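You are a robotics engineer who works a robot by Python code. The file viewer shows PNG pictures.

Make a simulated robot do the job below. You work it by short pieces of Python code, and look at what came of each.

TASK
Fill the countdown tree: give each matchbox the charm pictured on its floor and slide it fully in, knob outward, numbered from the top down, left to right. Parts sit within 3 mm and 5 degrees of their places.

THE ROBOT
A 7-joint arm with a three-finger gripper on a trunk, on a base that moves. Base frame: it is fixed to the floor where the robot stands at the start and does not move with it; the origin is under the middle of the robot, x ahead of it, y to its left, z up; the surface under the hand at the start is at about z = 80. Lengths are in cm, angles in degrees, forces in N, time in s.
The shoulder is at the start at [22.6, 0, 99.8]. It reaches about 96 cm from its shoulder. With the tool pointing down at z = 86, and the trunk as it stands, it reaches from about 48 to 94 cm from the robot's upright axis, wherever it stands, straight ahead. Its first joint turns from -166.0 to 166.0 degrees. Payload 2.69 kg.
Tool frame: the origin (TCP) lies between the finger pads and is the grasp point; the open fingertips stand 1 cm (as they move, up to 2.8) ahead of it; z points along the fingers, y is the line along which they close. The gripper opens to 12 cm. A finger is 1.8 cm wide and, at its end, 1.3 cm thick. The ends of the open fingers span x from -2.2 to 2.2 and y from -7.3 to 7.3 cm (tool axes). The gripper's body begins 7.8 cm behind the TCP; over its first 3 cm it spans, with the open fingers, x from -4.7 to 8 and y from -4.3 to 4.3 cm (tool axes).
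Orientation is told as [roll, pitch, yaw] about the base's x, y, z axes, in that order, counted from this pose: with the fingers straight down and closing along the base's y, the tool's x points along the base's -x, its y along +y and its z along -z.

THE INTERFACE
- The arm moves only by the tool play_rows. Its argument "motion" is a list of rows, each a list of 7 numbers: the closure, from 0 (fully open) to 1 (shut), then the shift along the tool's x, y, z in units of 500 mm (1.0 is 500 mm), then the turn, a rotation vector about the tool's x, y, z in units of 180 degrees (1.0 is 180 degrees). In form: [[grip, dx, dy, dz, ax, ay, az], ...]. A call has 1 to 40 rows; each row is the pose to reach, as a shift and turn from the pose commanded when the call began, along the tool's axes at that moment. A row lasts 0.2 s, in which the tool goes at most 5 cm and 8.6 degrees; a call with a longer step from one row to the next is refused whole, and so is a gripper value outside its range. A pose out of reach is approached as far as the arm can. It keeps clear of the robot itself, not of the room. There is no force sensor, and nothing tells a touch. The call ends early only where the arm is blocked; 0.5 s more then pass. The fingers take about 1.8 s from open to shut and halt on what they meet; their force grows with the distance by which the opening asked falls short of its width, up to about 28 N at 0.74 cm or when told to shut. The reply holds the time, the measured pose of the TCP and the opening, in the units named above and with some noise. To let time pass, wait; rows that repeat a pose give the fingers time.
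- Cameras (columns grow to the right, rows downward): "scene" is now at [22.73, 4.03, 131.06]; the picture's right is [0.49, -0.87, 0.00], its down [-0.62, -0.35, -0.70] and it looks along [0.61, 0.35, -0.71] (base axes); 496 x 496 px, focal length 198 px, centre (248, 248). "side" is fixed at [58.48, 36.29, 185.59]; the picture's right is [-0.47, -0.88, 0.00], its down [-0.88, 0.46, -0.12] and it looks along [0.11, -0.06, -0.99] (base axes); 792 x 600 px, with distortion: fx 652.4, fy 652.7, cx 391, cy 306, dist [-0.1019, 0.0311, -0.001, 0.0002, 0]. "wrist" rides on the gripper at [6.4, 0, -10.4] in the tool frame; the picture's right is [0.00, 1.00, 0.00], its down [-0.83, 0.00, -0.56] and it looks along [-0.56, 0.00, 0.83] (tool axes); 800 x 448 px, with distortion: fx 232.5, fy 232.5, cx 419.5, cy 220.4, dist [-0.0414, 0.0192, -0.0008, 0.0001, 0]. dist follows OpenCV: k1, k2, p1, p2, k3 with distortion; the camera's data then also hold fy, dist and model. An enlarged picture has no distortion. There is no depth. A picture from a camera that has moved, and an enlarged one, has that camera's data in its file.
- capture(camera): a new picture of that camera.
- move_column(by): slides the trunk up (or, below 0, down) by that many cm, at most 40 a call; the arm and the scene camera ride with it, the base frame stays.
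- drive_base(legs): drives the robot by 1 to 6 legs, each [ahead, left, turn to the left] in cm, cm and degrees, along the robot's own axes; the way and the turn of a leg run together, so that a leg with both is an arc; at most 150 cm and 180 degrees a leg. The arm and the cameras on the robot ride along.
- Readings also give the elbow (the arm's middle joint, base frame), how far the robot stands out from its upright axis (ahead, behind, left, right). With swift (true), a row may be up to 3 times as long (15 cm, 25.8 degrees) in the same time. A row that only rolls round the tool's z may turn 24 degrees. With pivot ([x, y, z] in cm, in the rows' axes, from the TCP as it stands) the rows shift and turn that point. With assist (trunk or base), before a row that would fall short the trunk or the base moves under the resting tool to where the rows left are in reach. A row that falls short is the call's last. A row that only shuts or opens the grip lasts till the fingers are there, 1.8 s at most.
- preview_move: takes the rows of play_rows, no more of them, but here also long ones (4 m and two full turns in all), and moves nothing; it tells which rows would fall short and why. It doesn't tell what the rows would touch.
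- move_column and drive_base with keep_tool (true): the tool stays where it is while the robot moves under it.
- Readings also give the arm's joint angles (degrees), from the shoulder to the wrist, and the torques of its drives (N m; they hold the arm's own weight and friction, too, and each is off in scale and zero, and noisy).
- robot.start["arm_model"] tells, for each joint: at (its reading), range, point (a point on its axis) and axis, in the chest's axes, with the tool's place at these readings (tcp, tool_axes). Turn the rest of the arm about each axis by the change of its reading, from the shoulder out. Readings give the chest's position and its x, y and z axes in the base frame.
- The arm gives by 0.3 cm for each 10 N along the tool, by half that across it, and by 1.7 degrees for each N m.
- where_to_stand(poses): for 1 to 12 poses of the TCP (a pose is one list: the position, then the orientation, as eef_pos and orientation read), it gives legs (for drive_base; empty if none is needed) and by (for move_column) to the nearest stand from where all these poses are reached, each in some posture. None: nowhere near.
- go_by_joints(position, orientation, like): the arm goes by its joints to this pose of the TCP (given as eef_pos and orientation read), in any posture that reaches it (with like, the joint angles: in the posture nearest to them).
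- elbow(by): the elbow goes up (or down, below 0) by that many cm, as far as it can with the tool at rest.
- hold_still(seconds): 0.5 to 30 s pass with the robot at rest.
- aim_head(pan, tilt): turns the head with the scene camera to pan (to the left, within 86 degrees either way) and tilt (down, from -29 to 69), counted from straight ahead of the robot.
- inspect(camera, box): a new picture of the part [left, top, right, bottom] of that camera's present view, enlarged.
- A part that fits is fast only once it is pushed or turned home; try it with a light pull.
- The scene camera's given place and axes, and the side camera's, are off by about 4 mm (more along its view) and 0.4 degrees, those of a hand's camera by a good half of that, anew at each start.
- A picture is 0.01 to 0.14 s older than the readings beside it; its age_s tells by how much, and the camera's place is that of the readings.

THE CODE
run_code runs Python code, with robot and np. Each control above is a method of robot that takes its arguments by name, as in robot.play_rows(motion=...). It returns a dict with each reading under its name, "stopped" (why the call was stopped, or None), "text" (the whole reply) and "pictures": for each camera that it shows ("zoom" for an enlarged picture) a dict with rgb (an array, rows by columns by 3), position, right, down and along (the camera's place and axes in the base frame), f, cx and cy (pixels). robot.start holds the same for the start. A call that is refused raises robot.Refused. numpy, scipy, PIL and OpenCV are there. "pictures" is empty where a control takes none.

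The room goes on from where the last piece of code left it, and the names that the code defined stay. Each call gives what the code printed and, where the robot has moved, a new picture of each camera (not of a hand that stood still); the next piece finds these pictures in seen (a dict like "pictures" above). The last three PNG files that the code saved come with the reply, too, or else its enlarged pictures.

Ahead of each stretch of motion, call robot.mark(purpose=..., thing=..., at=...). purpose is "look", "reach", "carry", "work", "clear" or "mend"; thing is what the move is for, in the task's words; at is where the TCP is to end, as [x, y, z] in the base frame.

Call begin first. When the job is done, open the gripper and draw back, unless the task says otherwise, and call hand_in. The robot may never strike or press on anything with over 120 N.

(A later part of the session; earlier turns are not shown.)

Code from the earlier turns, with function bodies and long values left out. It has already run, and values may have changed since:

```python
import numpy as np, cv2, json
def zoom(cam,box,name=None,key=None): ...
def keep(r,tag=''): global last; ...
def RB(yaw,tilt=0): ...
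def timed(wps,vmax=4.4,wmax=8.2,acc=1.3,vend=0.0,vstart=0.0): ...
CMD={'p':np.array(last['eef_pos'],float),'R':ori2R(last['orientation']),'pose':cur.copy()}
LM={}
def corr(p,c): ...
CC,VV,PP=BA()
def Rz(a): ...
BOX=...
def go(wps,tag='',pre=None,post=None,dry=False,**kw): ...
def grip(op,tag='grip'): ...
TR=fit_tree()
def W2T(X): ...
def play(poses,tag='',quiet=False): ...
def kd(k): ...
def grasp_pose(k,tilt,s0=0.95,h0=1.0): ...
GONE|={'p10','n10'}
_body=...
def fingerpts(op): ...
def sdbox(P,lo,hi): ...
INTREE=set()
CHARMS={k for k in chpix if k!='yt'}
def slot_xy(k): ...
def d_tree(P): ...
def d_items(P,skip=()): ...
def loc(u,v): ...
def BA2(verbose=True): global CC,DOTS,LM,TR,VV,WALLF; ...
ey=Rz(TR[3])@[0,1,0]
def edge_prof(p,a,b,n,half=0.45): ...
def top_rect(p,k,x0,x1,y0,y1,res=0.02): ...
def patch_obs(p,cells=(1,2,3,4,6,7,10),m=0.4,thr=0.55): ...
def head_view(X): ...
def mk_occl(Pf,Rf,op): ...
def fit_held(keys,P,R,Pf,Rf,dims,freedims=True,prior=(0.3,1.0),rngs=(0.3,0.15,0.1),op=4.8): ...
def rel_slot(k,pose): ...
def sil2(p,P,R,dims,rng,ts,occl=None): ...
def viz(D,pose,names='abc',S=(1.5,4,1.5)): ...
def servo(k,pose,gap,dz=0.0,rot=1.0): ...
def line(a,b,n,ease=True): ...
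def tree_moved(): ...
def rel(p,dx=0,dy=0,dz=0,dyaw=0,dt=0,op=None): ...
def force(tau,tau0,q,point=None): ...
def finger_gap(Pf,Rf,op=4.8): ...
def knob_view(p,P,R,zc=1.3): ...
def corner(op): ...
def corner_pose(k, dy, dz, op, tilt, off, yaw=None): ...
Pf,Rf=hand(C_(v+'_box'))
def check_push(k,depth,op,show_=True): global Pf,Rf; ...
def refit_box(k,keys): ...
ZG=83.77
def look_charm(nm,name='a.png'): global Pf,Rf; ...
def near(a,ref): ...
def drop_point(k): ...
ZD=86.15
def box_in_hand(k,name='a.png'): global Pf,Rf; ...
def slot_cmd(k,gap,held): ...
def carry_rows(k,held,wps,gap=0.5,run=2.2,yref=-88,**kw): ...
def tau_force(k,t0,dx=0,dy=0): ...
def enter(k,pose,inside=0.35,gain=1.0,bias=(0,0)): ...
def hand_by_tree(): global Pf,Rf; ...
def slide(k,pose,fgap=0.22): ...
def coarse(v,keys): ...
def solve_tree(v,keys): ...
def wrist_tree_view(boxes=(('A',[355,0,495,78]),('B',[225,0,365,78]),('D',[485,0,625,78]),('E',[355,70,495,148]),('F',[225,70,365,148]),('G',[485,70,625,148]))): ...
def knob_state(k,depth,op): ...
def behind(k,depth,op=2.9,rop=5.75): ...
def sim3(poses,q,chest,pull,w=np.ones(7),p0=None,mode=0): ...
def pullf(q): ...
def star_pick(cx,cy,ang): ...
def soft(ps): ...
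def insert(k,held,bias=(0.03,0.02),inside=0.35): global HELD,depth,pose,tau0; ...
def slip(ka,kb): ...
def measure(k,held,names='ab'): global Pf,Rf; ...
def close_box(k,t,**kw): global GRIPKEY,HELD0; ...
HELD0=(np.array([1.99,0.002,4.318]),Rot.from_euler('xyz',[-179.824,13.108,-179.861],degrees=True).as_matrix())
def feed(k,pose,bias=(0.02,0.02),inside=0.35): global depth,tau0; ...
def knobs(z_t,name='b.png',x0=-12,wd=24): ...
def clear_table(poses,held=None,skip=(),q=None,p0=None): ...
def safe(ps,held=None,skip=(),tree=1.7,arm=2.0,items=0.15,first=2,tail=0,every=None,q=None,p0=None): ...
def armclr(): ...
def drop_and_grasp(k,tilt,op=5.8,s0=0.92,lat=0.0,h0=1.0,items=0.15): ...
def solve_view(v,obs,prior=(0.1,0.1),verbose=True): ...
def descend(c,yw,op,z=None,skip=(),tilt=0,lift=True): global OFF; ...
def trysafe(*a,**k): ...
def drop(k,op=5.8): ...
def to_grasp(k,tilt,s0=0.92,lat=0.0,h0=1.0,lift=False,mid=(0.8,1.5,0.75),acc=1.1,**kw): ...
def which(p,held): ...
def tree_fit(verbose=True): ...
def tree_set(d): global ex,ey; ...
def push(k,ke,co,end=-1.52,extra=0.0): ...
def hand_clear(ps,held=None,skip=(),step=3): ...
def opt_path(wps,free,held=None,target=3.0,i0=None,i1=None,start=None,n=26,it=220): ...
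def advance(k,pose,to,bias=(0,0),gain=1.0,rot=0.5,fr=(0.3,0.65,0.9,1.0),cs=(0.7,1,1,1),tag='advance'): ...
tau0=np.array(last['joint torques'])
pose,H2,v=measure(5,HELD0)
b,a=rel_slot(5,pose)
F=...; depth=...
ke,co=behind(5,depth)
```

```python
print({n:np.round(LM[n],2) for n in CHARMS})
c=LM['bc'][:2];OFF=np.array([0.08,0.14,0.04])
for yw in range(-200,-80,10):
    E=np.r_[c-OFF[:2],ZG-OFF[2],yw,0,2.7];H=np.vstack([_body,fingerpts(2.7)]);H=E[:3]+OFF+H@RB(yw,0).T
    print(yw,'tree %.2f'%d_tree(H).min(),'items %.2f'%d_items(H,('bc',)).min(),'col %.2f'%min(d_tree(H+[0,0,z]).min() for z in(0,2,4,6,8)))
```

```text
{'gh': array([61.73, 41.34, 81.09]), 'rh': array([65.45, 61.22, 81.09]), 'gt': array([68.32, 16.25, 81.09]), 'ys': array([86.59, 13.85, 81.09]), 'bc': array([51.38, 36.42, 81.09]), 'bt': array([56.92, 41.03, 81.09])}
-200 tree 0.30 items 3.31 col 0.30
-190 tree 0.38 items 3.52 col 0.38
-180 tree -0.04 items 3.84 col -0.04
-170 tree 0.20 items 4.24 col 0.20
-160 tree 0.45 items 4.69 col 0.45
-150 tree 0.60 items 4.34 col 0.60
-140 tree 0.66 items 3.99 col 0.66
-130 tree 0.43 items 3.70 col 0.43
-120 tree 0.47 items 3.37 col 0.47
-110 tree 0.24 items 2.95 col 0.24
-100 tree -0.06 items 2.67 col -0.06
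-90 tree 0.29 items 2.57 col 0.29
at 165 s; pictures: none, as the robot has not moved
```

```python
def nearest(p,skip=()):
    R=RB(p[3],p[4]);out={}
    for nm,H in (('body',_body),('fing',fingerpts(p[5]))):
        W=p[:3]+OFF+H@R.T;d=d_tree(W);i=d.argmin();out[nm]=(round(float(d[i]),2),np.round(H[i],1).tolist(),np.round(W2T(W[i])[0],1).tolist())
    return out
for yw in (-176,-150,-140,-130,-110,-90,-250,-270): print(yw,nearest(np.r_[c-OFF[:2],ZG-OFF[2],yw,0,2.7]))
print(W2T(LM['bc'])); print(_body.min(0),_body.max(0))
zoom('side',[385,370,475,438],'a.png');zoom('scene',[195,255,275,315],'b.png');
```

```text
-176 {'body': (0.99, [1.7, 4.3, -7.6], [-11.3, 8.0, 3.7]), 'fing': (0.01, [2.2, 2.7, 1.6], [-10.9, 9.7, -5.6])}
-150 {'body': (0.96, [-1.7, 4.3, -7.6], [-12.6, 7.7, 3.7]), 'fing': (0.6, [0.5, 2.7, 1.6], [-11.4, 10.2, -5.6])}
-140 {'body': (0.79, [-2.8, 4.3, -7.6], [-12.7, 7.2, 3.7]), 'fing': (0.66, [0.0, 2.7, 1.6], [-11.5, 10.2, -5.6])}
-130 {'body': (0.43, [-2.8, 4.3, -7.6], [-11.9, 7.3, 3.7]), 'fing': (0.62, [-0.6, 2.7, 1.6], [-11.6, 10.1, -5.6])}
-110 {'body': (1.02, [-2.8, 4.3, -8.8], [-10.2, 8.1, 4.9]), 'fing': (0.24, [-1.6, 2.7, 1.6], [-11.3, 9.8, -5.6])}
-90 {'body': (0.81, [-4.8, 2.2, -9.3], [-11.1, 7.4, 5.4]), 'fing': (0.29, [-2.2, 2.7, 1.6], [-10.6, 10.0, -5.6])}
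-250 {'body': (-0.06, [6.1, -1.0, -9.1], [-10.4, 6.8, 5.2]), 'fing': (2.2, [0.9, -1.4, 1.6], [-11.6, 11.8, -5.6])}
-270 {'body': (0.8, [5.3, -1.8, -9.1], [-11.6, 6.9, 5.2]), 'fing': (1.59, [0.9, -2.7, 1.6], [-10.5, 11.3, -5.6])}
[[-13.161  12.289  -6.593]]
[ -4.8  -4.3 -20. ] [ 9.4  4.3 -7.6]
at 165 s; pictures: a.png, b.png
```

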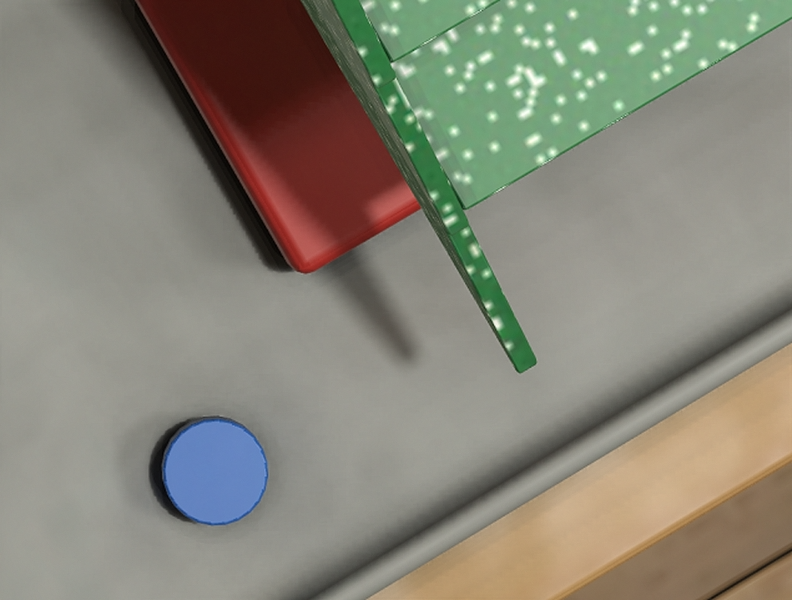

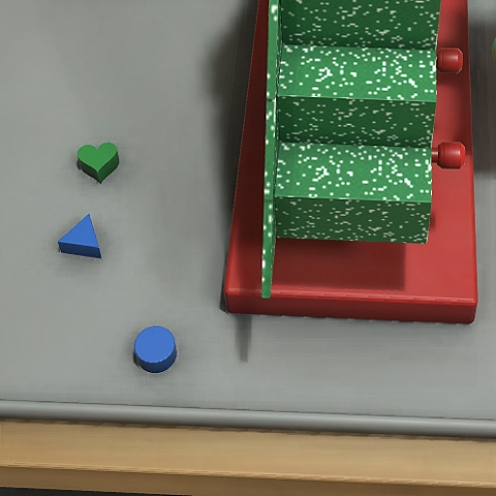

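```python
ps_=corr(zoom('side',[385,370,475,438]),CC['s']) if 's' in CC else None
print(CC.keys())
def onplane(p,uv,z):
    d=p['along']+p['right']*(uv[0]-p['cx'])/p['f']+p['down']*(uv[1]-p['cy'])/p['f'];return p['position']+d*(z-p['position'][2])/d[2]
print('base corner top',W2T(onplane(ps_,(302,274),82.3)),'side pts',W2T(onplane(ps_,(420,208),82.3)),W2T(onplane(ps_,(222,150),82.3)))
print('charm',onplane(ps_,(216,471),81.5),W2T(onplane(ps_,(216,471),81.5)))
print('rim inner',onplane(ps_,(312,598),80.9),onplane(ps_,(790,312),80.9))
print('plate tip',W2T(onplane(ps_,(518,373),87.7)),W2T(onplane(ps_,(537,364),87.7)))
```

```text
dict_keys(['s', 'h', 'w'])
base corner top [[-10.889   9.183  -5.381]] side pts [[-10.941   6.767  -5.381]] [[-8.276  9.309 -5.381]]
charm [51.373 36.394 81.5  ] [[-13.166  12.265  -6.181]]
rim inner [48.538 35.93  80.9  ] [48.97  25.885 80.9  ]
plate tip [[-13.897   7.006   0.019]] [[-13.929   6.651   0.019]]
at 165 s; pictures: 810_zoom.png
```

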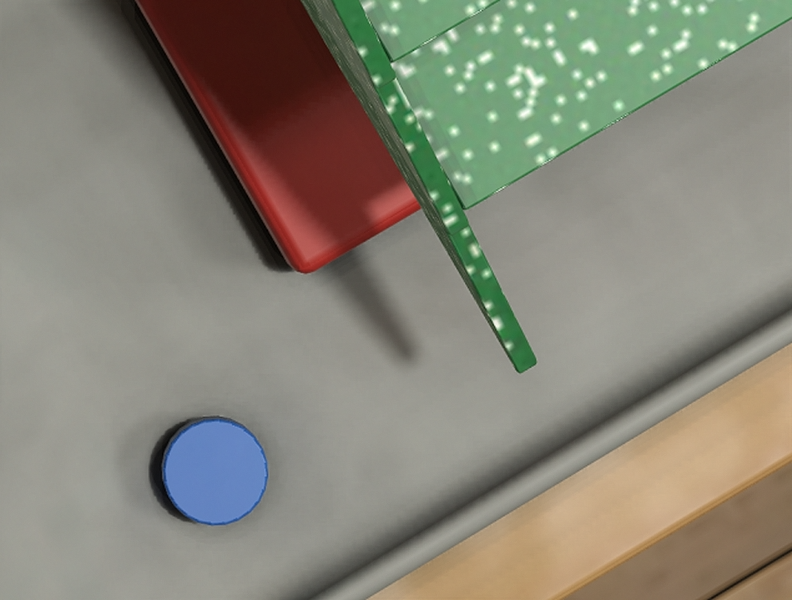

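```python
_d_tree_old=d_tree
def d_tree(P):
    Q=W2T(P);w,h=TR[4],TR[5];ds=[]
    for t in range(1,5):
        ds.append(sdbox(Q,[-t*w/2,0,(4-t)*h],[t*w/2,6.55,(5-t)*h]))
        for j in range(3): ds.append(sdbox(Q,[-t*w/2-1.1*(j+1),6.5,(4-t)*h],[t*w/2+1.1*(j+1),7.05,(5-t)*h-j*h/3]))
    ds+=[sdbox(Q,[-2.2,6.5,4*h],[2.2,7.1,4*h+4.2]),sdbox(Q,[-11.0,-2.5,-7.4],[11.1,9.45,-5.1]),sdbox(Q,[-2.5,0,-7],[2.5,7.5,0])]
    for k in INTREE:
        x,z=slot_xy(k);ds.append(sdbox(Q,[x+0.45,-1.85,z+0.95],[x+1.75,0,z+2.25]))
    return np.min(ds,0)
c=np.array([51.37,36.45]);yw=-155;p0=CMD['pose'].copy();P0=p0[:3]+OFF
for wps in ([[*(P0-2*ey+[0,0,0.7]),p0[3],14,2.9],[57.5,16.5,98,-100,8,2.8],[51,25.5,100.5,-122,2,2.7],[50.3,35.5,98.5,-145,0,2.6],[c[0]-0.1,c[1]+0.6,90,yw,0,2.6]],
            [[*(P0-2*ey+[0,0,0.7]),p0[3],14,2.9],[57,16,97.5,-100,8,2.8],[49.5,25,99.5,-122,2,2.7],[49.5,35.5,97.5,-145,0,2.6],[c[0]-0.1,c[1]+0.6,90,yw,0,2.6]],):
    ps=soft(go(wps,dry=True,acc=1.2));print(len(ps));Q=trysafe(ps,first=3,tree=2.0)
```

```text
15
tree  -0.0 1.1 2.5 4.7 5.1 3.8 3.6 3.5 2.7 3.1 3.4 2.6 2.6 2.6 2.6 
items 8.3 8.5 9.4 9.9 9.9 9.9 9.9 9.9 9.9 9.9 9.9 8.0 6.2 5.8 5.7 
arm   9.9 9.9 9.9 9.9 9.9 9.9 9.9 9.9 9.9 9.9 9.9 9.9 9.6 9.2 9.1 
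mat 6.69 wall 28.2 q end [ 51. 108. -75. 141. -67.  85.  66.] j7 [-47.  66.] j4max 141
15
tree  -0.0 1.1 2.6 4.8 5.5 4.2 3.9 4.4 3.1 3.2 3.4 2.6 2.6 2.6 2.6 
items 8.3 8.5 9.3 9.9 9.9 9.9 9.9 9.9 9.9 9.9 9.9 7.9 6.2 5.8 5.7 
arm   9.9 9.9 9.9 9.9 9.9 9.9 9.9 9.9 9.9 9.9 9.9 9.9 9.6 9.3 9.1 
mat 6.69 wall 28.2 q end [ 51. 108. -75. 141. -67.  85.  66.] j7 [-47.  66.] j4max 141
at 165 s; pictures: none, as the robot has not moved
```

```python
print([ (j['range']) for j in robot.start['arm_model']['joints']] if isinstance(robot.start['arm_model'],dict) and 'joints' in robot.start['arm_model'] else robot.start['arm_model'])
wps=[[*(P0-2*ey+[0,0,0.7]),p0[3],14,2.9],[57.3,16.3,97.8,-100,8,2.8],[50.3,25.2,100.1,-122,2,2.7],[49.9,35.5,98,-145,0,2.6],[c[0]-0.1,c[1]+0.6,90,yw,0,2.6]]
ps=soft(go(wps,dry=True,acc=1.2));Q=safe(ps,first=3,tree=2.0);print(np.round(Q[:,3]))
```

```text
{'at': [66.15, 112.14, -53.71, 110.88, -53.77, 112.18, -120.59], 'range': [[-164.0, 164.0], [-66.0, 124.0], [-147.0, 147.0], [2.0, 147.0], [-164.0, 164.0], [-115.0, 115.0], [-172.0, 172.0]], 'point': [[10.0, 0.0, 10.0], [10.0, 0.0, 0.0], [14.05, -9.15, 4.07], [25.77, -28.63, 15.5], [33.24, -21.57, 21.79], [44.77, -2.06, 31.04], [44.78, -2.06, 24.04]], 'axis': [[0.0, 0.0, -1.0], [-0.9146, -0.4044, 0.0], [0.3745, -0.8471, 0.3769], [-0.6642, 0.0385, 0.7466], [0.471, 0.7971, 0.3779], [-0.8608, 0.5089, -0.0004], [0.0006, 0.0002, -1.0]], 'slides': [False, False, False, False, False, False, False], 'tcp': [44.78, -2.06, 7.5], 'tool_axes': [[-1.0, 0.0001, -0.0006], [0.0001, 1.0, 0.0002], [0.0006, 0.0002, -1.0]]}
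tree  -0.0 1.1 2.6 4.7 5.3 3.9 3.7 4.0 2.8 3.2 3.4 2.6 2.6 2.6 2.6 
items 8.3 8.5 9.3 9.9 9.9 9.9 9.9 9.9 9.9 9.9 9.9 7.9 6.2 5.8 5.7 
arm   9.9 9.9 9.9 9.9 9.9 9.9 9.9 9.9 9.9 9.9 9.9 9.9 9.6 9.2 9.1 
mat 6.69 wall 28.2 q end [ 51. 108. -75. 141. -67.  85.  66.] j7 [-47.  66.] j4max 141
[117. 116. 119. 125. 131. 135. 138. 138. 138. 137. 139. 140. 141. 141. 141.]
at 165 s; pictures: none, as the robot has not moved
```

```python
robot.mark(purpose='reach',thing='blue circle charm',at=[float(c[0]),float(c[1]),ZG])
play(ps,'hover bc');armclr()
look_charm('bc');print(Pf-CMD['p'])
```

```text
{'stopped': None, 'clock': 168.5, 'eef_pos': [51.24, 36.91, 89.94], 'orientation': [-0.3, 0.0, -155.0], 'opening': 2.61, 'joint angles': [51.0, 108.0, -75.4, 140.6, -67.3, 84.8, 65.9], 'elbow': [48.83, 0.91, 115.35], 'chest position': [14.65, 25.16, 103.3]}
hover bc rows 15 err [ 0.05 -0.   -0.02] [ 0.272  0.127 -0.   ] open 2.61
arm clearance 8.9
w89 ['bt', 'bc'] rms 0.71 
  hand [51.267 37.04  89.963] [  -0.302    0.284 -154.95 ] vs given [-0.1    0.032 -0.029] vs cmd [0.077 0.13  0.003] [ 0.394 -0.129  0.051]
charm centre in tool axes [-0.207  0.657  8.872] tip z 87.14916897038388
[0.077 0.13  0.003]
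at 168 s; pictures: scene, wrist, side, a.png
```

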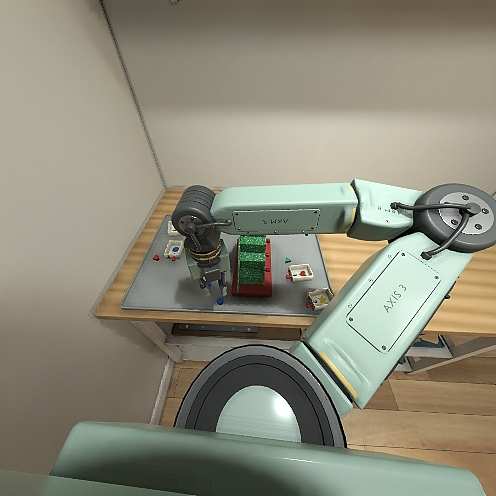

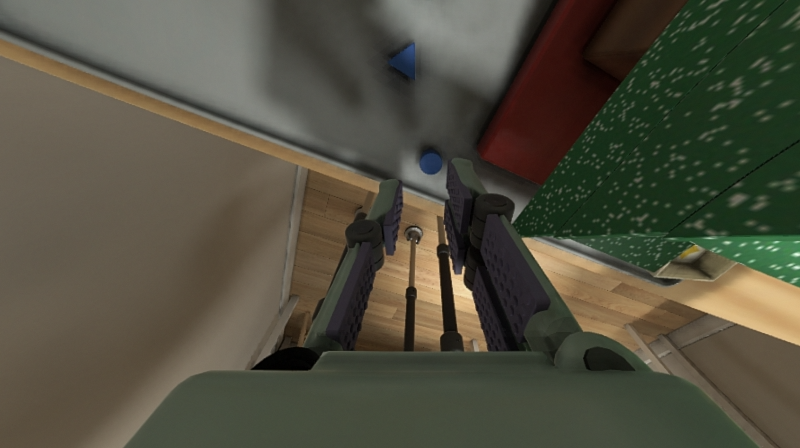

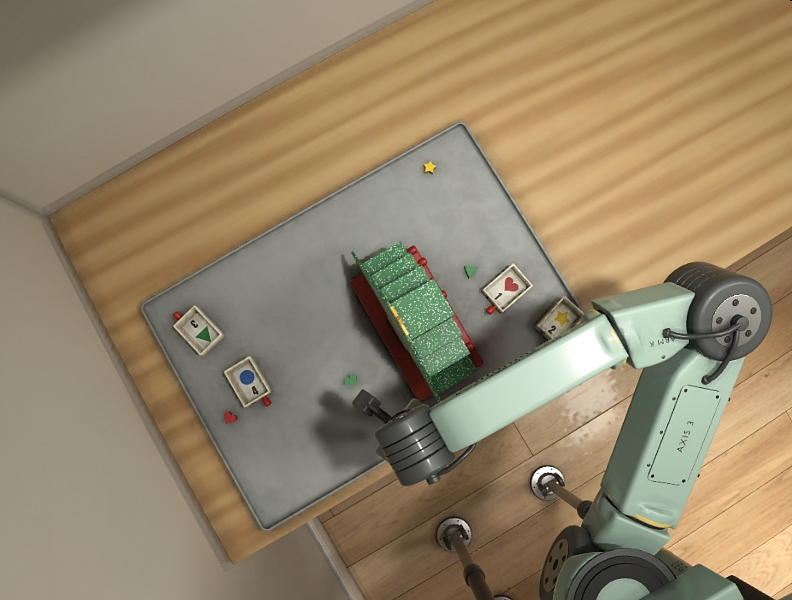

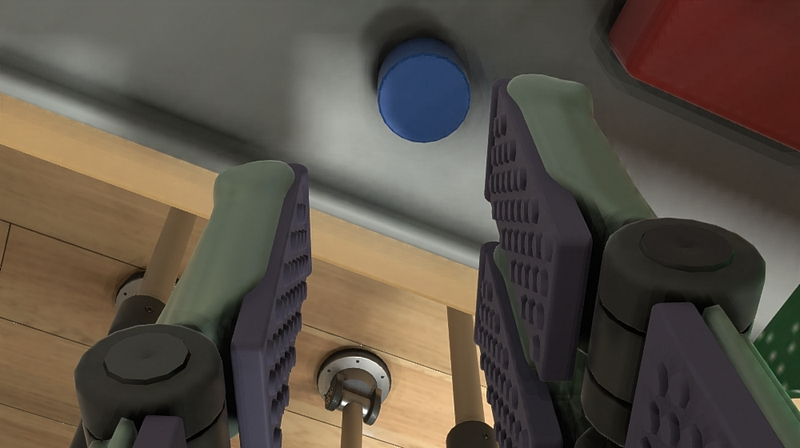

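```python
OFF=np.array([0.08,0.18,0.02]);c=np.array([51.37,36.42])
E=np.r_[np.array([c[0],c[1],ZG])-OFF,yw,0,2.6];p0=CMD['pose']
ps=np.array([p0+t*(E-p0) for t in(0.2,0.58,0.86,0.97,1.0)]);ps[2:,:2]=E[:2]
safe(ps,skip=('bc',),arm=1.5,tree=0.7);play(ps,'down');armclr();look_charm('bc');tree_fit()
```

```text
tree  2.2 1.5 0.9 0.9 0.9 
items 6.0 4.8 4.5 4.5 4.5 
arm   8.5 7.5 7.1 6.6 6.4 
mat 0.46 wall 28.4 q end [ 51. 105. -86. 144. -78.  80.  68.] j7 [66. 68.] j4max 144
{'stopped': None, 'clock': 169.8, 'eef_pos': [51.21, 36.33, 83.73], 'orientation': [-0.4, 0.0, -154.9], 'opening': 2.61, 'joint angles': [50.6, 105.1, -86.4, 143.6, -77.9, 79.8, 67.3], 'elbow': [49.64, 0.37, 113.1], 'chest position': [14.65, 25.15, 103.3]}
down rows 5 err [-0.08  0.09 -0.02] [0.362 0.169 0.1  ] open 2.61
arm clearance 6.4
w90 ['bc'] rms 0.09 
  hand [51.327 36.393 83.766] [  -0.479    0.322 -154.899] vs given [-0.015  0.011  0.004] vs cmd [0.037 0.153 0.016] [ 0.57  -0.089  0.103]
charm centre in tool axes [0.041 0.021 2.679] tip z 80.95227459162703
n 27 cells [1, 2, 3, 4, 6, 7, 10] tree moved (x,y,yaw) [0.053 0.082 0.348] med res cm 0.0012
at 170 s; pictures: scene, wrist, side, a.png
```

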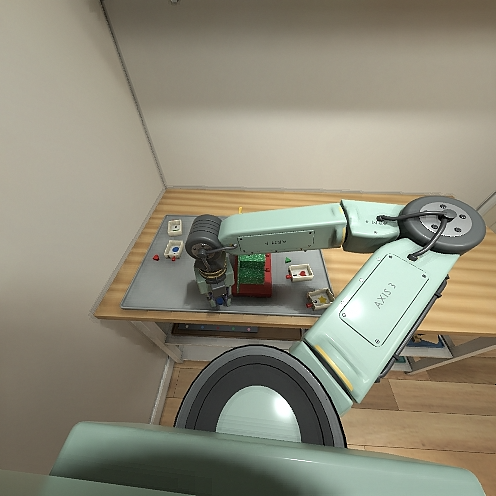

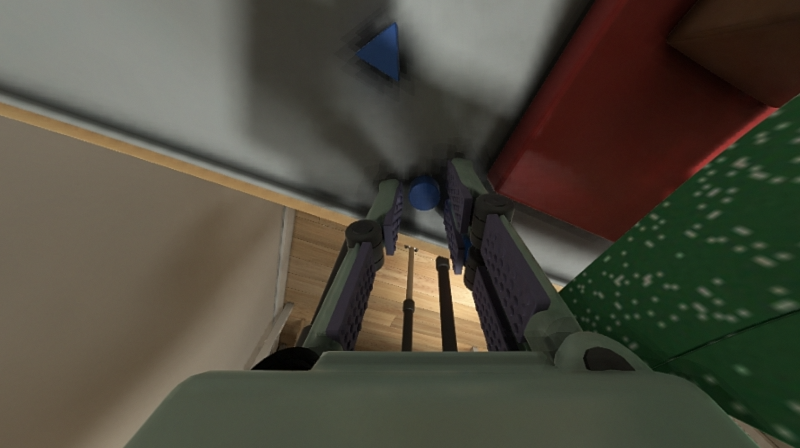

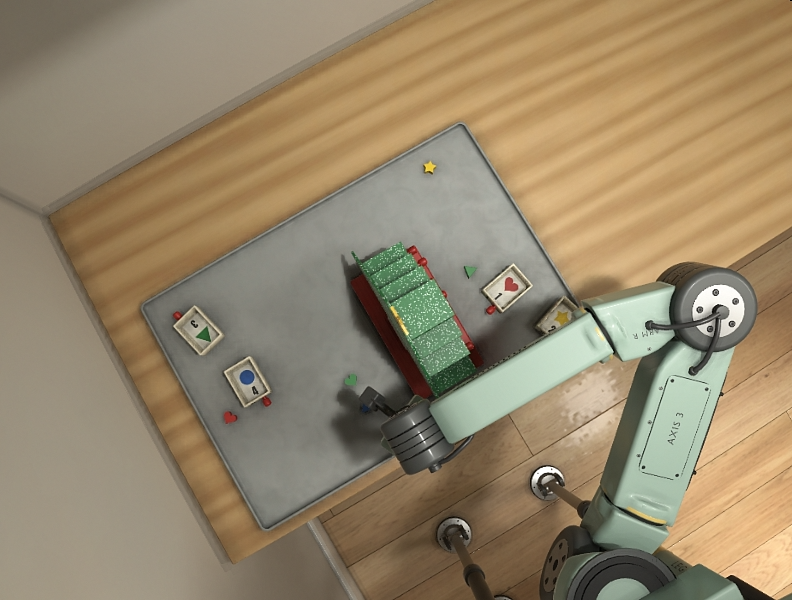

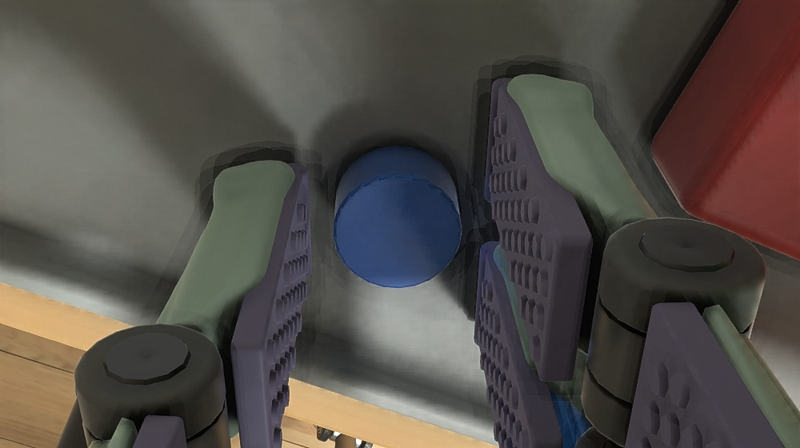

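```python
grip(1.35);GONE.add('bc');CHARMS.discard('bc');assert 1.6<last['opening']<2.1
OFF=np.array([0.07,0.19,0.0])
D=drop_point(4);yk=near(BOX[4][2],yw);print(D,yk)
P0=CMD['pose'][:3]+OFF
wps=[[P0[0],P0[1]+0.8,87,yw-1,0,1.35],[55,43,91.5,-160,0,1.35],[64.5,51.8,91,-171,0,1.35],[D[0]-0.6,D[1]-0.4,87.9,yk+1,0,1.35],[D[0],D[1],ZD,yk,0,1.35]]
ps=soft(go(wps,dry=True,acc=1.2));Q=trysafe(ps,arm=1.5,tree=1.0);print(np.round(ps[:,:4],1))
for tl in (12,16):
  for op,lat,s0 in((5.7,0,0.92),(5.6,0.1,0.8)):
    G=grasp_pose(4,tl,s0=s0,h0=1.15)+Rz(BOX[4][2])@[0,lat,0];M=G-0.8*kd(4)+[0,0,1.5];p0=ps[-1].copy();p0[5]=op
    p2=soft(timed([p0,[*(M-OFF),yk,tl*0.75,op],[*(G-OFF),yk,tl,op]],acc=1.1));print(tl,op,lat);trysafe(p2,skip=(4,),arm=1.5,p0=p0,q=Q[-1])
```

```text
{'stopped': None, 'clock': 170.9, 'eef_pos': [51.22, 36.34, 83.75], 'orientation': [-0.3, 0.0, -154.9], 'opening': 1.87, 'joint angles': [50.6, 105.1, -86.3, 143.5, -77.9, 79.8, 67.3], 'elbow': [49.64, 0.37, 113.1], 'chest position': [14.65, 25.16, 103.3]}
grip rows 1 err [-0.07  0.1   0.  ] [0.272 0.127 0.1  ] open 1.87
[70.242 55.928 80.5  ] -176.46843966731842
tree  1.2 1.5 2.6 4.6 7.0 9.3 9.9 9.9 9.9 9.9 9.9 9.9 9.9 
items 4.2 4.1 4.4 5.3 6.7 7.2 6.7 5.1 3.8 2.2 0.8 0.4 0.3 
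arm   6.8 7.4 8.2 9.0 8.3 7.4 7.0 6.7 4.4 3.0 2.0 1.8 1.7 
mat 0.74 wall 10.6 q end [ 12. 103. -93.  92. -77.  86.  75.] j7 [67. 76.] j4max 144
[[  51.3   36.3   84.3 -155.1]
 [  51.3   36.6   85.9 -155.6]
 [  51.5   37.8   88.3 -156.6]
 [  53.1   40.3   90.6 -158.2]
 [  55.5   43.5   91.5 -160.7]
 [  58.4   46.5   91.4 -164.2]
 [  61.6   49.3   91.2 -167.9]
 [  64.8   51.9   90.9 -171.4]
 [  67.7   54.    89.7 -173.7]
 [  69.4   55.2   88.1 -175.3]
 [  70.    55.7   86.7 -176.2]
 [  70.1   55.7   86.3 -176.4]
 [  70.2   55.7   86.2 -176.5]]
12 5.7 0
tree  9.9 9.9 9.9 9.9 9.9 9.9 
items 3.0 2.3 1.6 0.6 0.3 0.2 
arm   1.9 2.6 3.4 3.3 3.2 3.1 
mat 0.78 wall 10.3 q end [ 15. 107. -96. 109. -88.  79.  91.] j7 [76. 91.] j4max 109
12 5.6 0.1
tree  9.9 9.9 9.9 9.9 9.9 9.9 
items 3.0 2.3 1.7 0.6 0.4 0.4 
arm   1.9 2.6 3.5 3.4 3.2 3.2 
mat 0.76 wall 10.3 q end [ 15. 107. -96. 110. -88.  79.  91.] j7 [76. 91.] j4max 110
16 5.7 0
tree  9.9 9.9 9.9 9.9 9.9 9.9 9.9 
items 3.1 2.5 1.9 1.5 0.5 0.2 0.2 
arm   1.8 2.4 3.2 3.9 3.6 3.4 3.3 
mat 0.63 wall 10.3 q end [ 15. 107. -96. 112. -92.  79.  94.] j7 [76. 94.] j4max 112
16 5.6 0.1
tree  9.9 9.9 9.9 9.9 9.9 9.9 9.9 
items 3.1 2.5 1.9 1.5 0.5 0.4 0.4 
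arm   1.8 2.4 3.3 4.0 3.7 3.5 3.4 
mat 0.61 wall 10.3 q end [ 15. 107. -96. 113. -92.  79.  95.] j7 [76. 95.] j4max 113
at 171 s; pictures: scene, wrist, side
```

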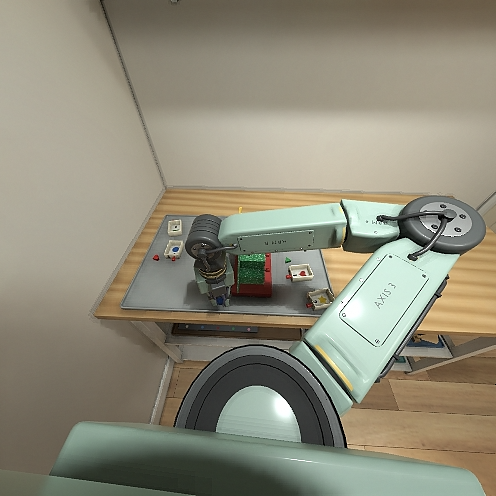

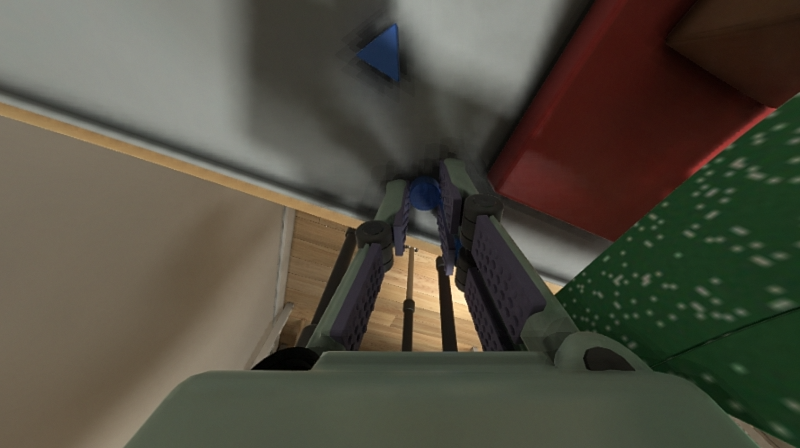

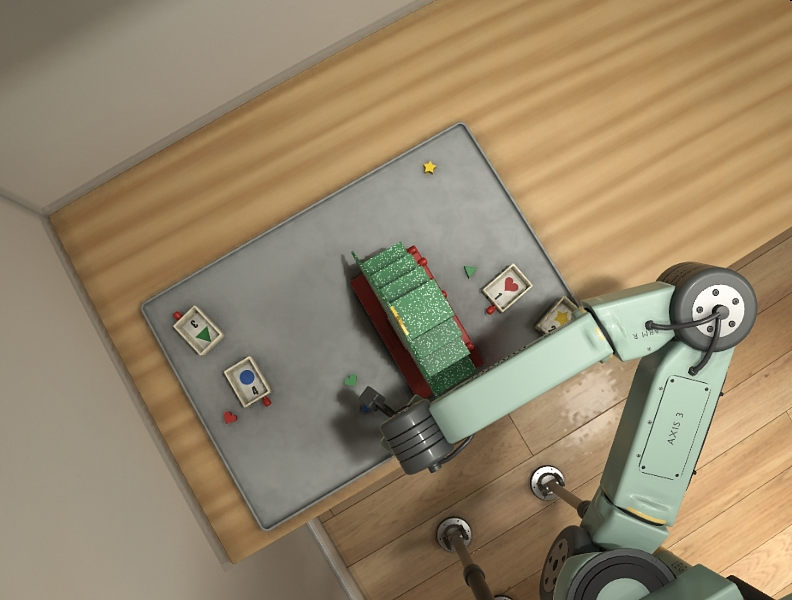

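```python
wps=[[P0[0],P0[1]+0.8,86.3,yw-1,0,1.35],[55,43,88.8,-160,0,1.35],[64.5,51.8,88.6,-171,0,1.35],[D[0]-1.0,D[1]-0.7,87.5,yk+1,0,1.35],[D[0],D[1],ZD,yk,0,1.35]]
ps=soft(go(wps,dry=True,acc=1.2));Q=safe(ps,arm=2.2,tree=1.0);print(np.round(ps[:,:4],1))
robot.mark(purpose='carry',thing='blue circle charm to matchbox 4',at=[float(D[0]),float(D[1]),ZD])
play(ps,'carry bc');armclr();zoom('wrist',[330,110,510,270],'a.png');
```

```text
tree  1.2 1.6 3.1 5.3 7.6 9.9 9.9 9.9 9.9 9.9 9.9 9.9 
items 4.1 4.0 3.8 3.9 4.5 4.9 3.3 2.5 1.8 0.7 0.4 0.3 
arm   6.9 7.4 7.8 7.1 5.8 5.4 5.4 4.7 3.2 2.4 2.1 2.1 
mat 0.76 wall 10.6 q end [ 12. 104. -94.  92. -76.  85.  75.] j7 [67. 76.] j4max 144
Traceback (most recent call last):
  File "code123", line 2, in <module>
    ps=soft(go(wps,dry=True,acc=1.2));Q=safe(ps,arm=2.2,tree=1.0);print(np.round(ps[:,:4],1))
                                        ~~~~^^^^^^^^^^^^^^^^^^^^^
  File "code74", line 16, in safe
    assert C[first:len(C)-tail,0].min()>tree and C[:,3].min()>arm and C[:,1].min()>items and C[:,4].min()>2 and np.abs(Q[:,6]).max()<168 and Q[:,3].max()<145;return Q
           ^^^^^^^^^^^^^^^^^^^^^^^^^^^^^^^^^^^^^^^^^^^^^^^^^^^^^^^^^^^^^^^^^^^^^^^^^^^^^^^^^^^^^^^^^^^^^^^^^^^^^^^^^^^^^^^^^^^^^^^^^^^^^^^^^^^^^^^^^^^^^^^^^^
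AssertionError
at 171 s; pictures: none, as the robot has not moved
```

```python
D2=D+0.35*kd(4)
wps=[[P0[0],P0[1]+0.8,86.3,yw-1,0,1.35],[55,43,88.8,-160,0.5,1.35],[64.5,51.8,88.6,-171,3,1.35],[D2[0]-1.0,D2[1]-0.7,87.6,yk+1,4.7,1.35],[D2[0],D2[1],ZD+0.17,yk,5,1.35]]
ps=soft(go(wps,dry=True,acc=1.2));Q=safe(ps,arm=2.2,tree=1.0);print(np.round(ps[:,:4],1))
robot.mark(purpose='carry',thing='blue circle charm to matchbox 4',at=[float(D2[0]),float(D2[1]),ZD])
play(ps,'carry bc');armclr();zoom('wrist',[330,110,510,270],'a.png');
```

```text
tree  1.2 1.6 3.0 5.2 7.5 9.9 9.9 9.9 9.9 9.9 9.9 9.9 
items 4.1 4.0 3.8 3.9 4.4 4.8 3.4 2.5 1.7 0.7 0.4 0.3 
arm   6.9 7.4 7.8 7.2 6.0 5.5 5.5 5.3 3.9 3.0 2.8 2.7 
mat 0.75 wall 10.7 q end [ 13. 105. -94.  97. -80.  83.  79.] j7 [67. 79.] j4max 144
[[  51.3   36.3   84.3 -155.2]
 [  51.3   36.8   85.9 -155.8]
 [  52.    38.8   87.6 -157.3]
 [  54.2   41.8   88.7 -159.2]
 [  56.9   45.1   88.8 -162.3]
 [  60.    47.9   88.7 -166. ]
 [  63.3   50.7   88.6 -169.8]
 [  66.3   53.1   88.4 -173. ]
 [  68.5   54.8   87.8 -175.1]
 [  69.6   55.5   86.8 -176.2]
 [  69.8   55.7   86.4 -176.4]
 [  69.8   55.7   86.3 -176.5]]
{'stopped': None, 'clock': 173.6, 'eef_pos': [69.83, 55.91, 86.3], 'orientation': [0.2, 4.9, -176.3], 'opening': 1.87, 'joint angles': [12.9, 104.8, -93.9, 95.9, -80.6, 83.9, 78.5], 'elbow': [59.57, 20.77, 112.19], 'chest position': [14.65, 25.16, 103.24]}
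carry bc rows 12 err [ 0.007  0.193 -0.02 ] [-0.205  0.087  0.151] open 1.87
arm clearance 2.4
at 174 s; pictures: scene, wrist, side, a.png
```

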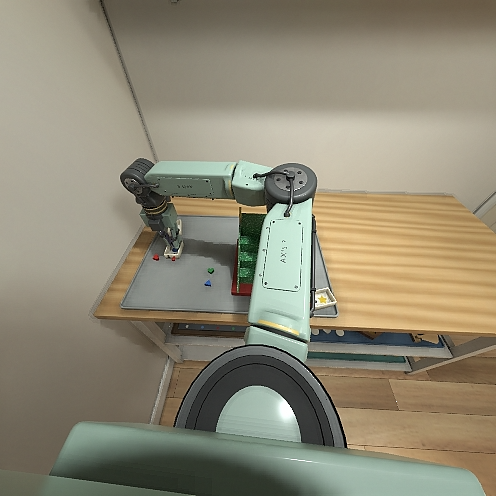

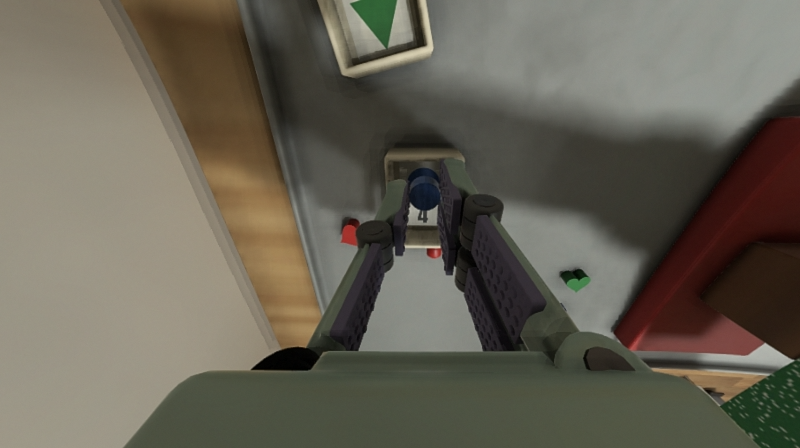

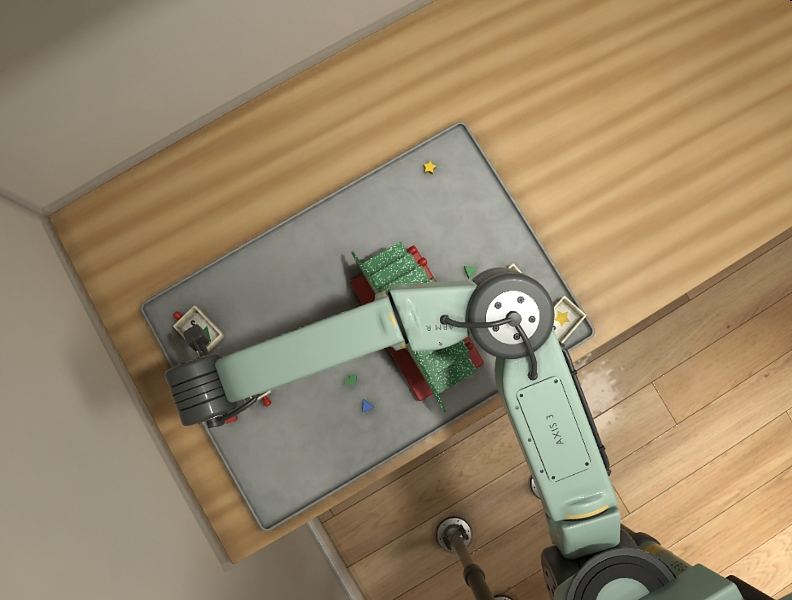

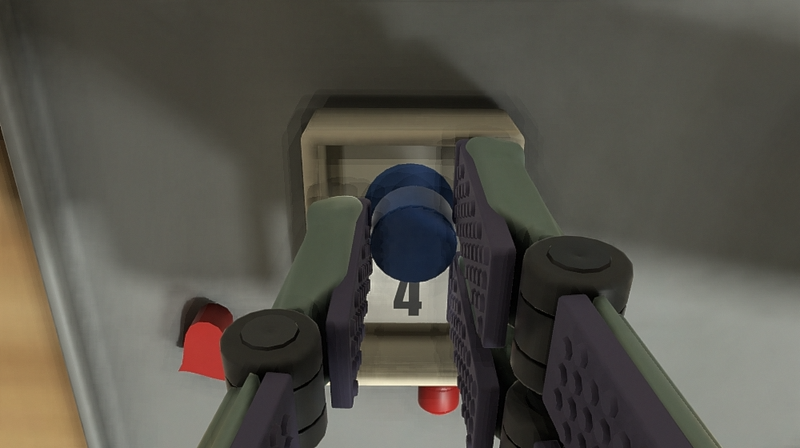

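```python
OFF=np.array([0.1,0.27,0.05])
held,t=drop_and_grasp(4,16,op=5.7,s0=0.95,h0=1.2,items=0.1)
```

```text
tree  9.9 9.9 9.9 9.9 9.9 9.9 
items 3.0 2.2 1.5 0.5 0.3 0.2 
arm   2.8 3.3 3.9 3.7 3.5 3.4 
mat 0.68 wall 10.2 q end [ 15. 107. -96. 112. -92.  79.  94.] j7 [80. 94.] j4max 112
{'stopped': None, 'clock': 174.6, 'eef_pos': [69.83, 55.9, 86.3], 'orientation': [0.1, 4.9, -176.3], 'opening': 5.64, 'joint angles': [12.9, 104.8, -93.9, 95.9, -80.6, 83.9, 78.5], 'elbow': [59.57, 20.77, 112.19], 'chest position': [14.65, 25.16, 103.24]}
release rows 1 err [ 0.007  0.183 -0.02 ] [-0.106  0.094  0.16 ] open 5.64
{'stopped': None, 'clock': 176.0, 'eef_pos': [65.98, 55.49, 84.38], 'orientation': [0.1, 16.2, -176.3], 'opening': 5.64, 'joint angles': [15.1, 107.9, -96.5, 112.2, -92.1, 78.2, 94.2], 'elbow': [58.79, 19.53, 113.94], 'chest position': [14.65, 25.16, 103.23]}
to box4 rows 6 err [0.135 0.097 0.097] [-0.083 -0.206  0.141] open 5.64
arm clearance 3.6
w91 ['n4', 'gh'] rms 0.3 
  hand [65.91  55.428 84.324] [  -0.225   16.505 -176.243] vs given [-0.039  0.001  0.026] vs cmd [0.065 0.035 0.041] [ 0.247 -0.491  0.288]
fit [ 0.01  -0.014 -0.106 -0.015  0.061  0.121 -0.     0.    -0.     0.   ] [32] med 0.18 
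 sd [0.007 0.007 0.009 0.188 0.21  0.081 0.001 0.001 0.001 0.001]
s0 0.94 lateral 0.23 h0 1.31 held [ 1.899 -0.216  4.662] [-179.75    16.444 -179.825]
at 176 s; pictures: scene, wrist, side, a.png
```

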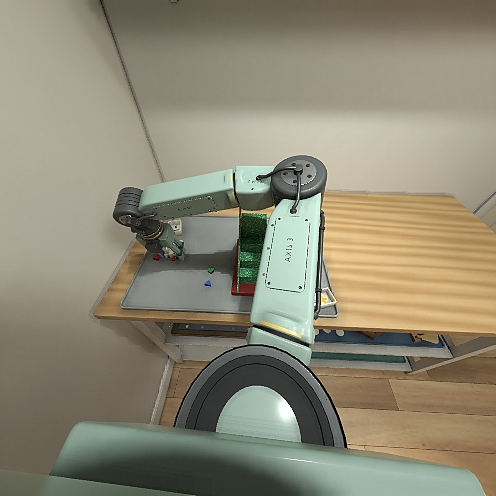

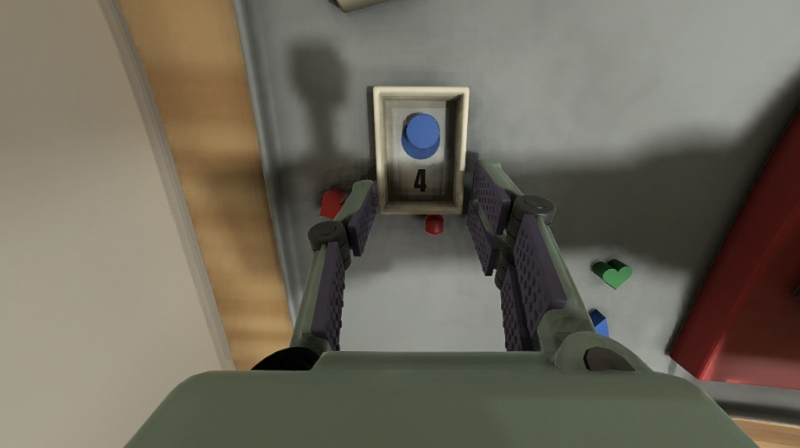

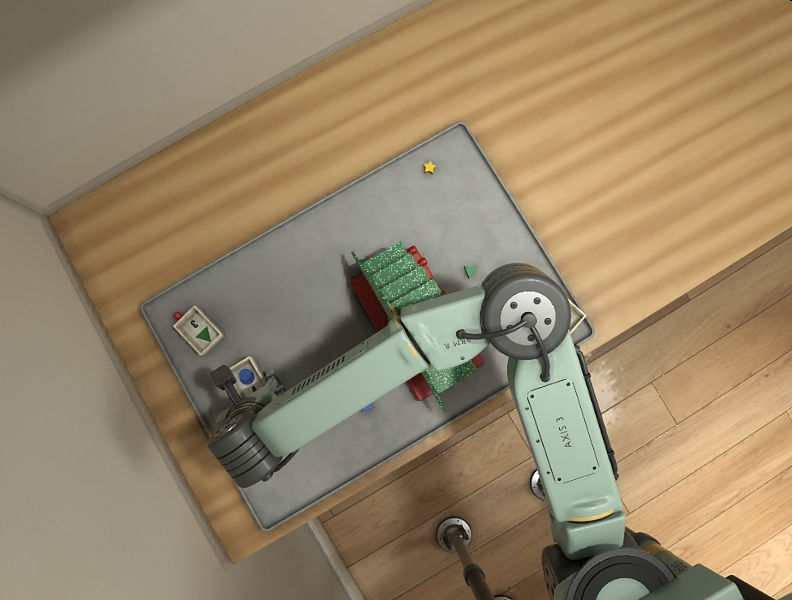

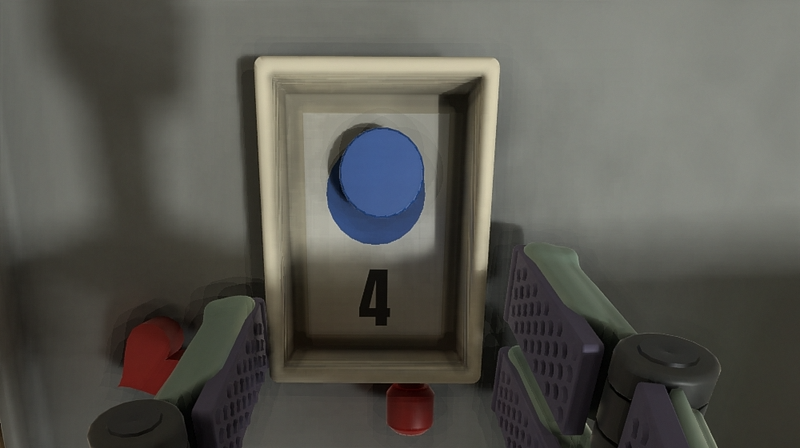

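```python
HELD=close_box(4,t,s0=0.94,h0=1.3)
OFF=np.array([0.07,0.12,0.05]);OFFT=np.array([0.05,0.15,0.04]);E=slot_cmd(4,0.5,HELD);print(E)
for wps in ([[65.6,55,89,-176,16],[57,45.5,100.5,-160,16],[51.7,29,106.3,-130,16],[53.5,15,101,-101,16]],
            [[65.6,55,89,-176,16],[57.5,46,100,-160,16],[51.7,29.5,106.3,-130,16],[53,15.5,101,-101,16]],):
    ps,E=carry_rows(4,HELD,wps);print(len(ps));Q=trysafe(ps,HELD,tail=5,tree=2.3,skip=(4,))
```

```text
{'stopped': None, 'clock': 176.8, 'eef_pos': [65.97, 55.5, 84.39], 'orientation': [0.1, 16.1, -176.3], 'opening': 4.83, 'joint angles': [15.1, 107.9, -96.5, 112.2, -92.1, 78.2, 94.2], 'elbow': [58.79, 19.53, 113.94], 'chest position': [14.65, 25.16, 103.24]}
grip box4 rows 1 err [0.125 0.107 0.107] [-0.09  -0.106  0.141] open 4.83
w92 ['rh', 'gh', 'bt'] rms 1.04 
  hand [65.823 55.472 84.324] [  -0.229   16.448 -176.384] vs given [-0.124  0.033  0.014] vs cmd [-0.023  0.079  0.041] [ 0.247 -0.433  0.149]
fit [ 0.03   0.145 -0.041  0.029  0.032  0.506 -0.     0.    -0.     0.   ] [28] med 0.11 
 sd [0.006 0.008 0.009 0.191 0.196 0.102 0.001 0.001 0.001 0.001]
s0 0.87 lateral 0.00 h0 1.24 held [ 1.984 -0.015  4.615] [-179.857   16.417  179.628]
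[ 59.78   17.294  95.15  -88.021  16.316   4.5  ]
24
tree  9.9 9.9 9.9 9.9 9.9 9.9 9.9 9.0 6.6 5.3 4.7 3.7 3.3 4.1 3.5 3.5 3.5 3.4 2.5 1.6 1.4 1.3 0.8 0.5 
items 0.8 1.5 3.2 5.8 9.0 9.9 9.9 9.9 9.9 9.9 9.9 9.9 9.9 9.9 9.9 9.9 9.9 9.9 8.5 8.2 8.2 8.3 8.3 8.4 
arm   3.8 4.6 5.9 7.8 9.8 9.9 9.9 9.9 9.9 9.9 9.9 9.9 9.9 9.9 9.9 9.9 9.9 9.9 9.9 9.9 9.9 9.9 9.9 9.9 
mat 0.16 wall 11.2 q end [ 82.  91. -67. 122. -64.  98. -46.] j7 [-49.  94.] j4max 135
23
tree  9.9 9.9 9.9 9.9 9.9 9.9 9.9 7.8 5.8 5.1 4.3 3.4 3.5 3.6 3.3 3.3 3.2 2.5 1.6 1.4 1.3 0.8 0.5 
items 0.9 1.6 3.5 6.4 9.7 9.9 9.9 9.9 9.9 9.9 9.9 9.9 9.9 9.9 9.9 9.9 9.9 8.6 8.2 8.2 8.3 8.3 8.4 
arm   3.8 4.7 6.1 8.3 9.9 9.9 9.9 9.9 9.9 9.9 9.9 9.9 9.9 9.9 9.9 9.9 9.9 9.9 9.9 9.9 9.9 9.9 9.9 
mat 0.18 wall 11.2 q end [ 82.  91. -66. 122. -64.  98. -46.] j7 [-49.  94.] j4max 135
at 177 s; pictures: scene, wrist, side, a.png
```

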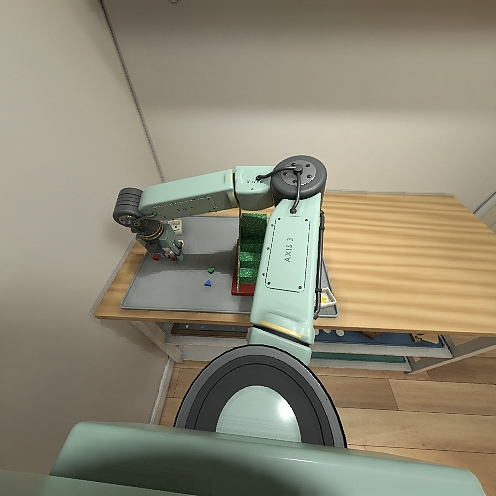

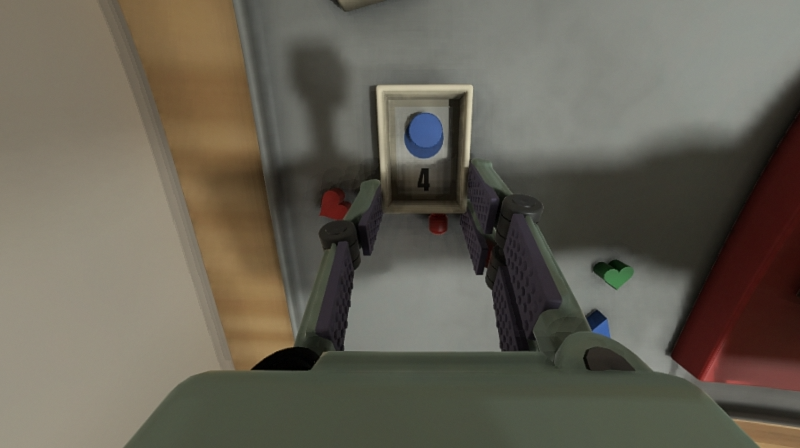

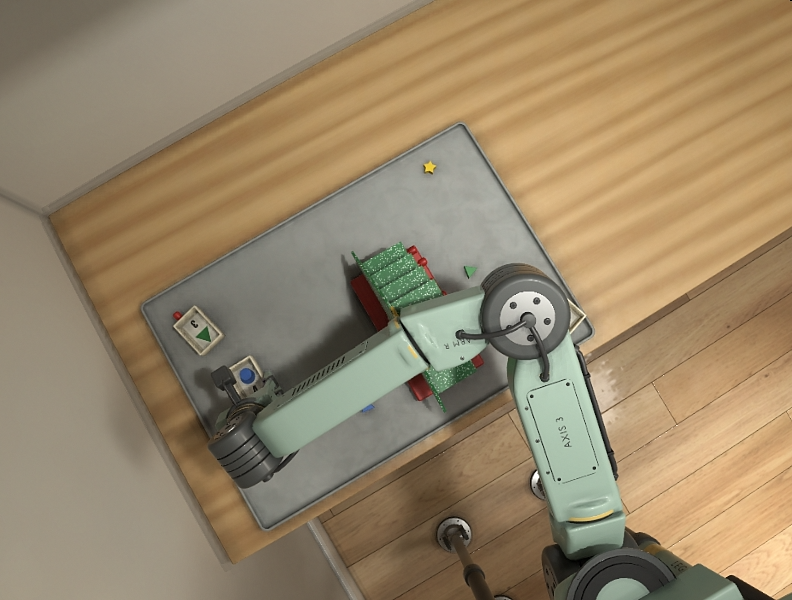

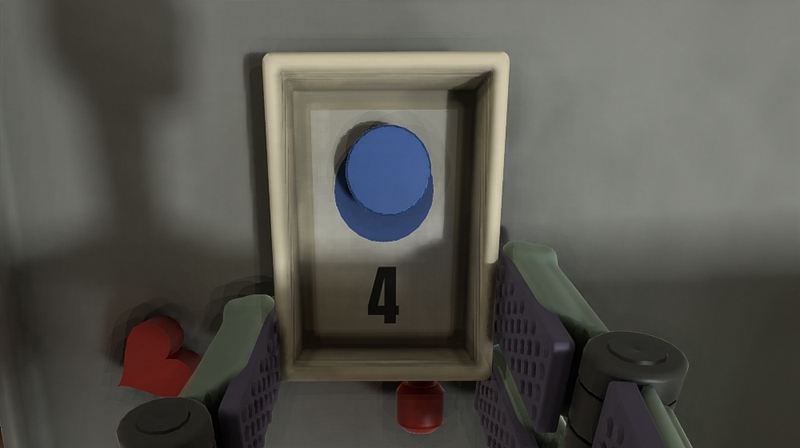

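```python
k=4
robot.mark(purpose='carry',thing='matchbox 4',at=[float(x) for x in E[:3]])
play(ps,'carry box4')
pose,HELD,v=measure(k,HELD0);b,a=rel_slot(k,pose);tree_fit()
```

```text
{'stopped': None, 'clock': 181.8, 'eef_pos': [59.85, 17.3, 95.18], 'orientation': [0.2, 16.4, -88.2], 'opening': 4.83, 'joint angles': [82.7, 93.5, -68.2, 122.5, -62.5, 95.2, -46.9], 'elbow': [32.67, -9.99, 106.42], 'chest position': [14.58, 25.18, 103.27]}
carry box4 rows 23 err [0.07  0.006 0.03 ] [ 0.091 -0.189 -0.235] open 4.83
w93 n 77 med res 0.07
hand vs cmd [0.057 0.096 0.082] slip px (number, charm) [(0.1, 0.2, 0.84), (0.3, 0.3, 0.48)]
h94 n 31 med res 0.03
fit [ 0.     0.002 -0.009  0.077  0.043 -0.024 -0.     0.     0.    -0.   ] [26, 17] med 0.32 
 sd [0.006 0.008 0.009 0.217 0.186 0.096 0.001 0.001 0.001 0.001]
head edge residuals [-0.01  0.01 -0.01 -0.02  0.02  0.    0.01 -0.    0.    0.   -0.    0.   -0.   -0.    0.   -0.   -0.01]
back centre [ 0.007 -0.544  0.063] front centre [ 0.01  -7.144  0.03 ] angles (pitch up, roll, yaw) [ 0.283 -0.229  0.019]
n 27 cells [1, 2, 3, 4, 6, 7, 10] tree moved (x,y,yaw) [0.053 0.082 0.348] med res cm 0.0013
at 182 s; pictures: scene, wrist, side, a.png, b.png
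```

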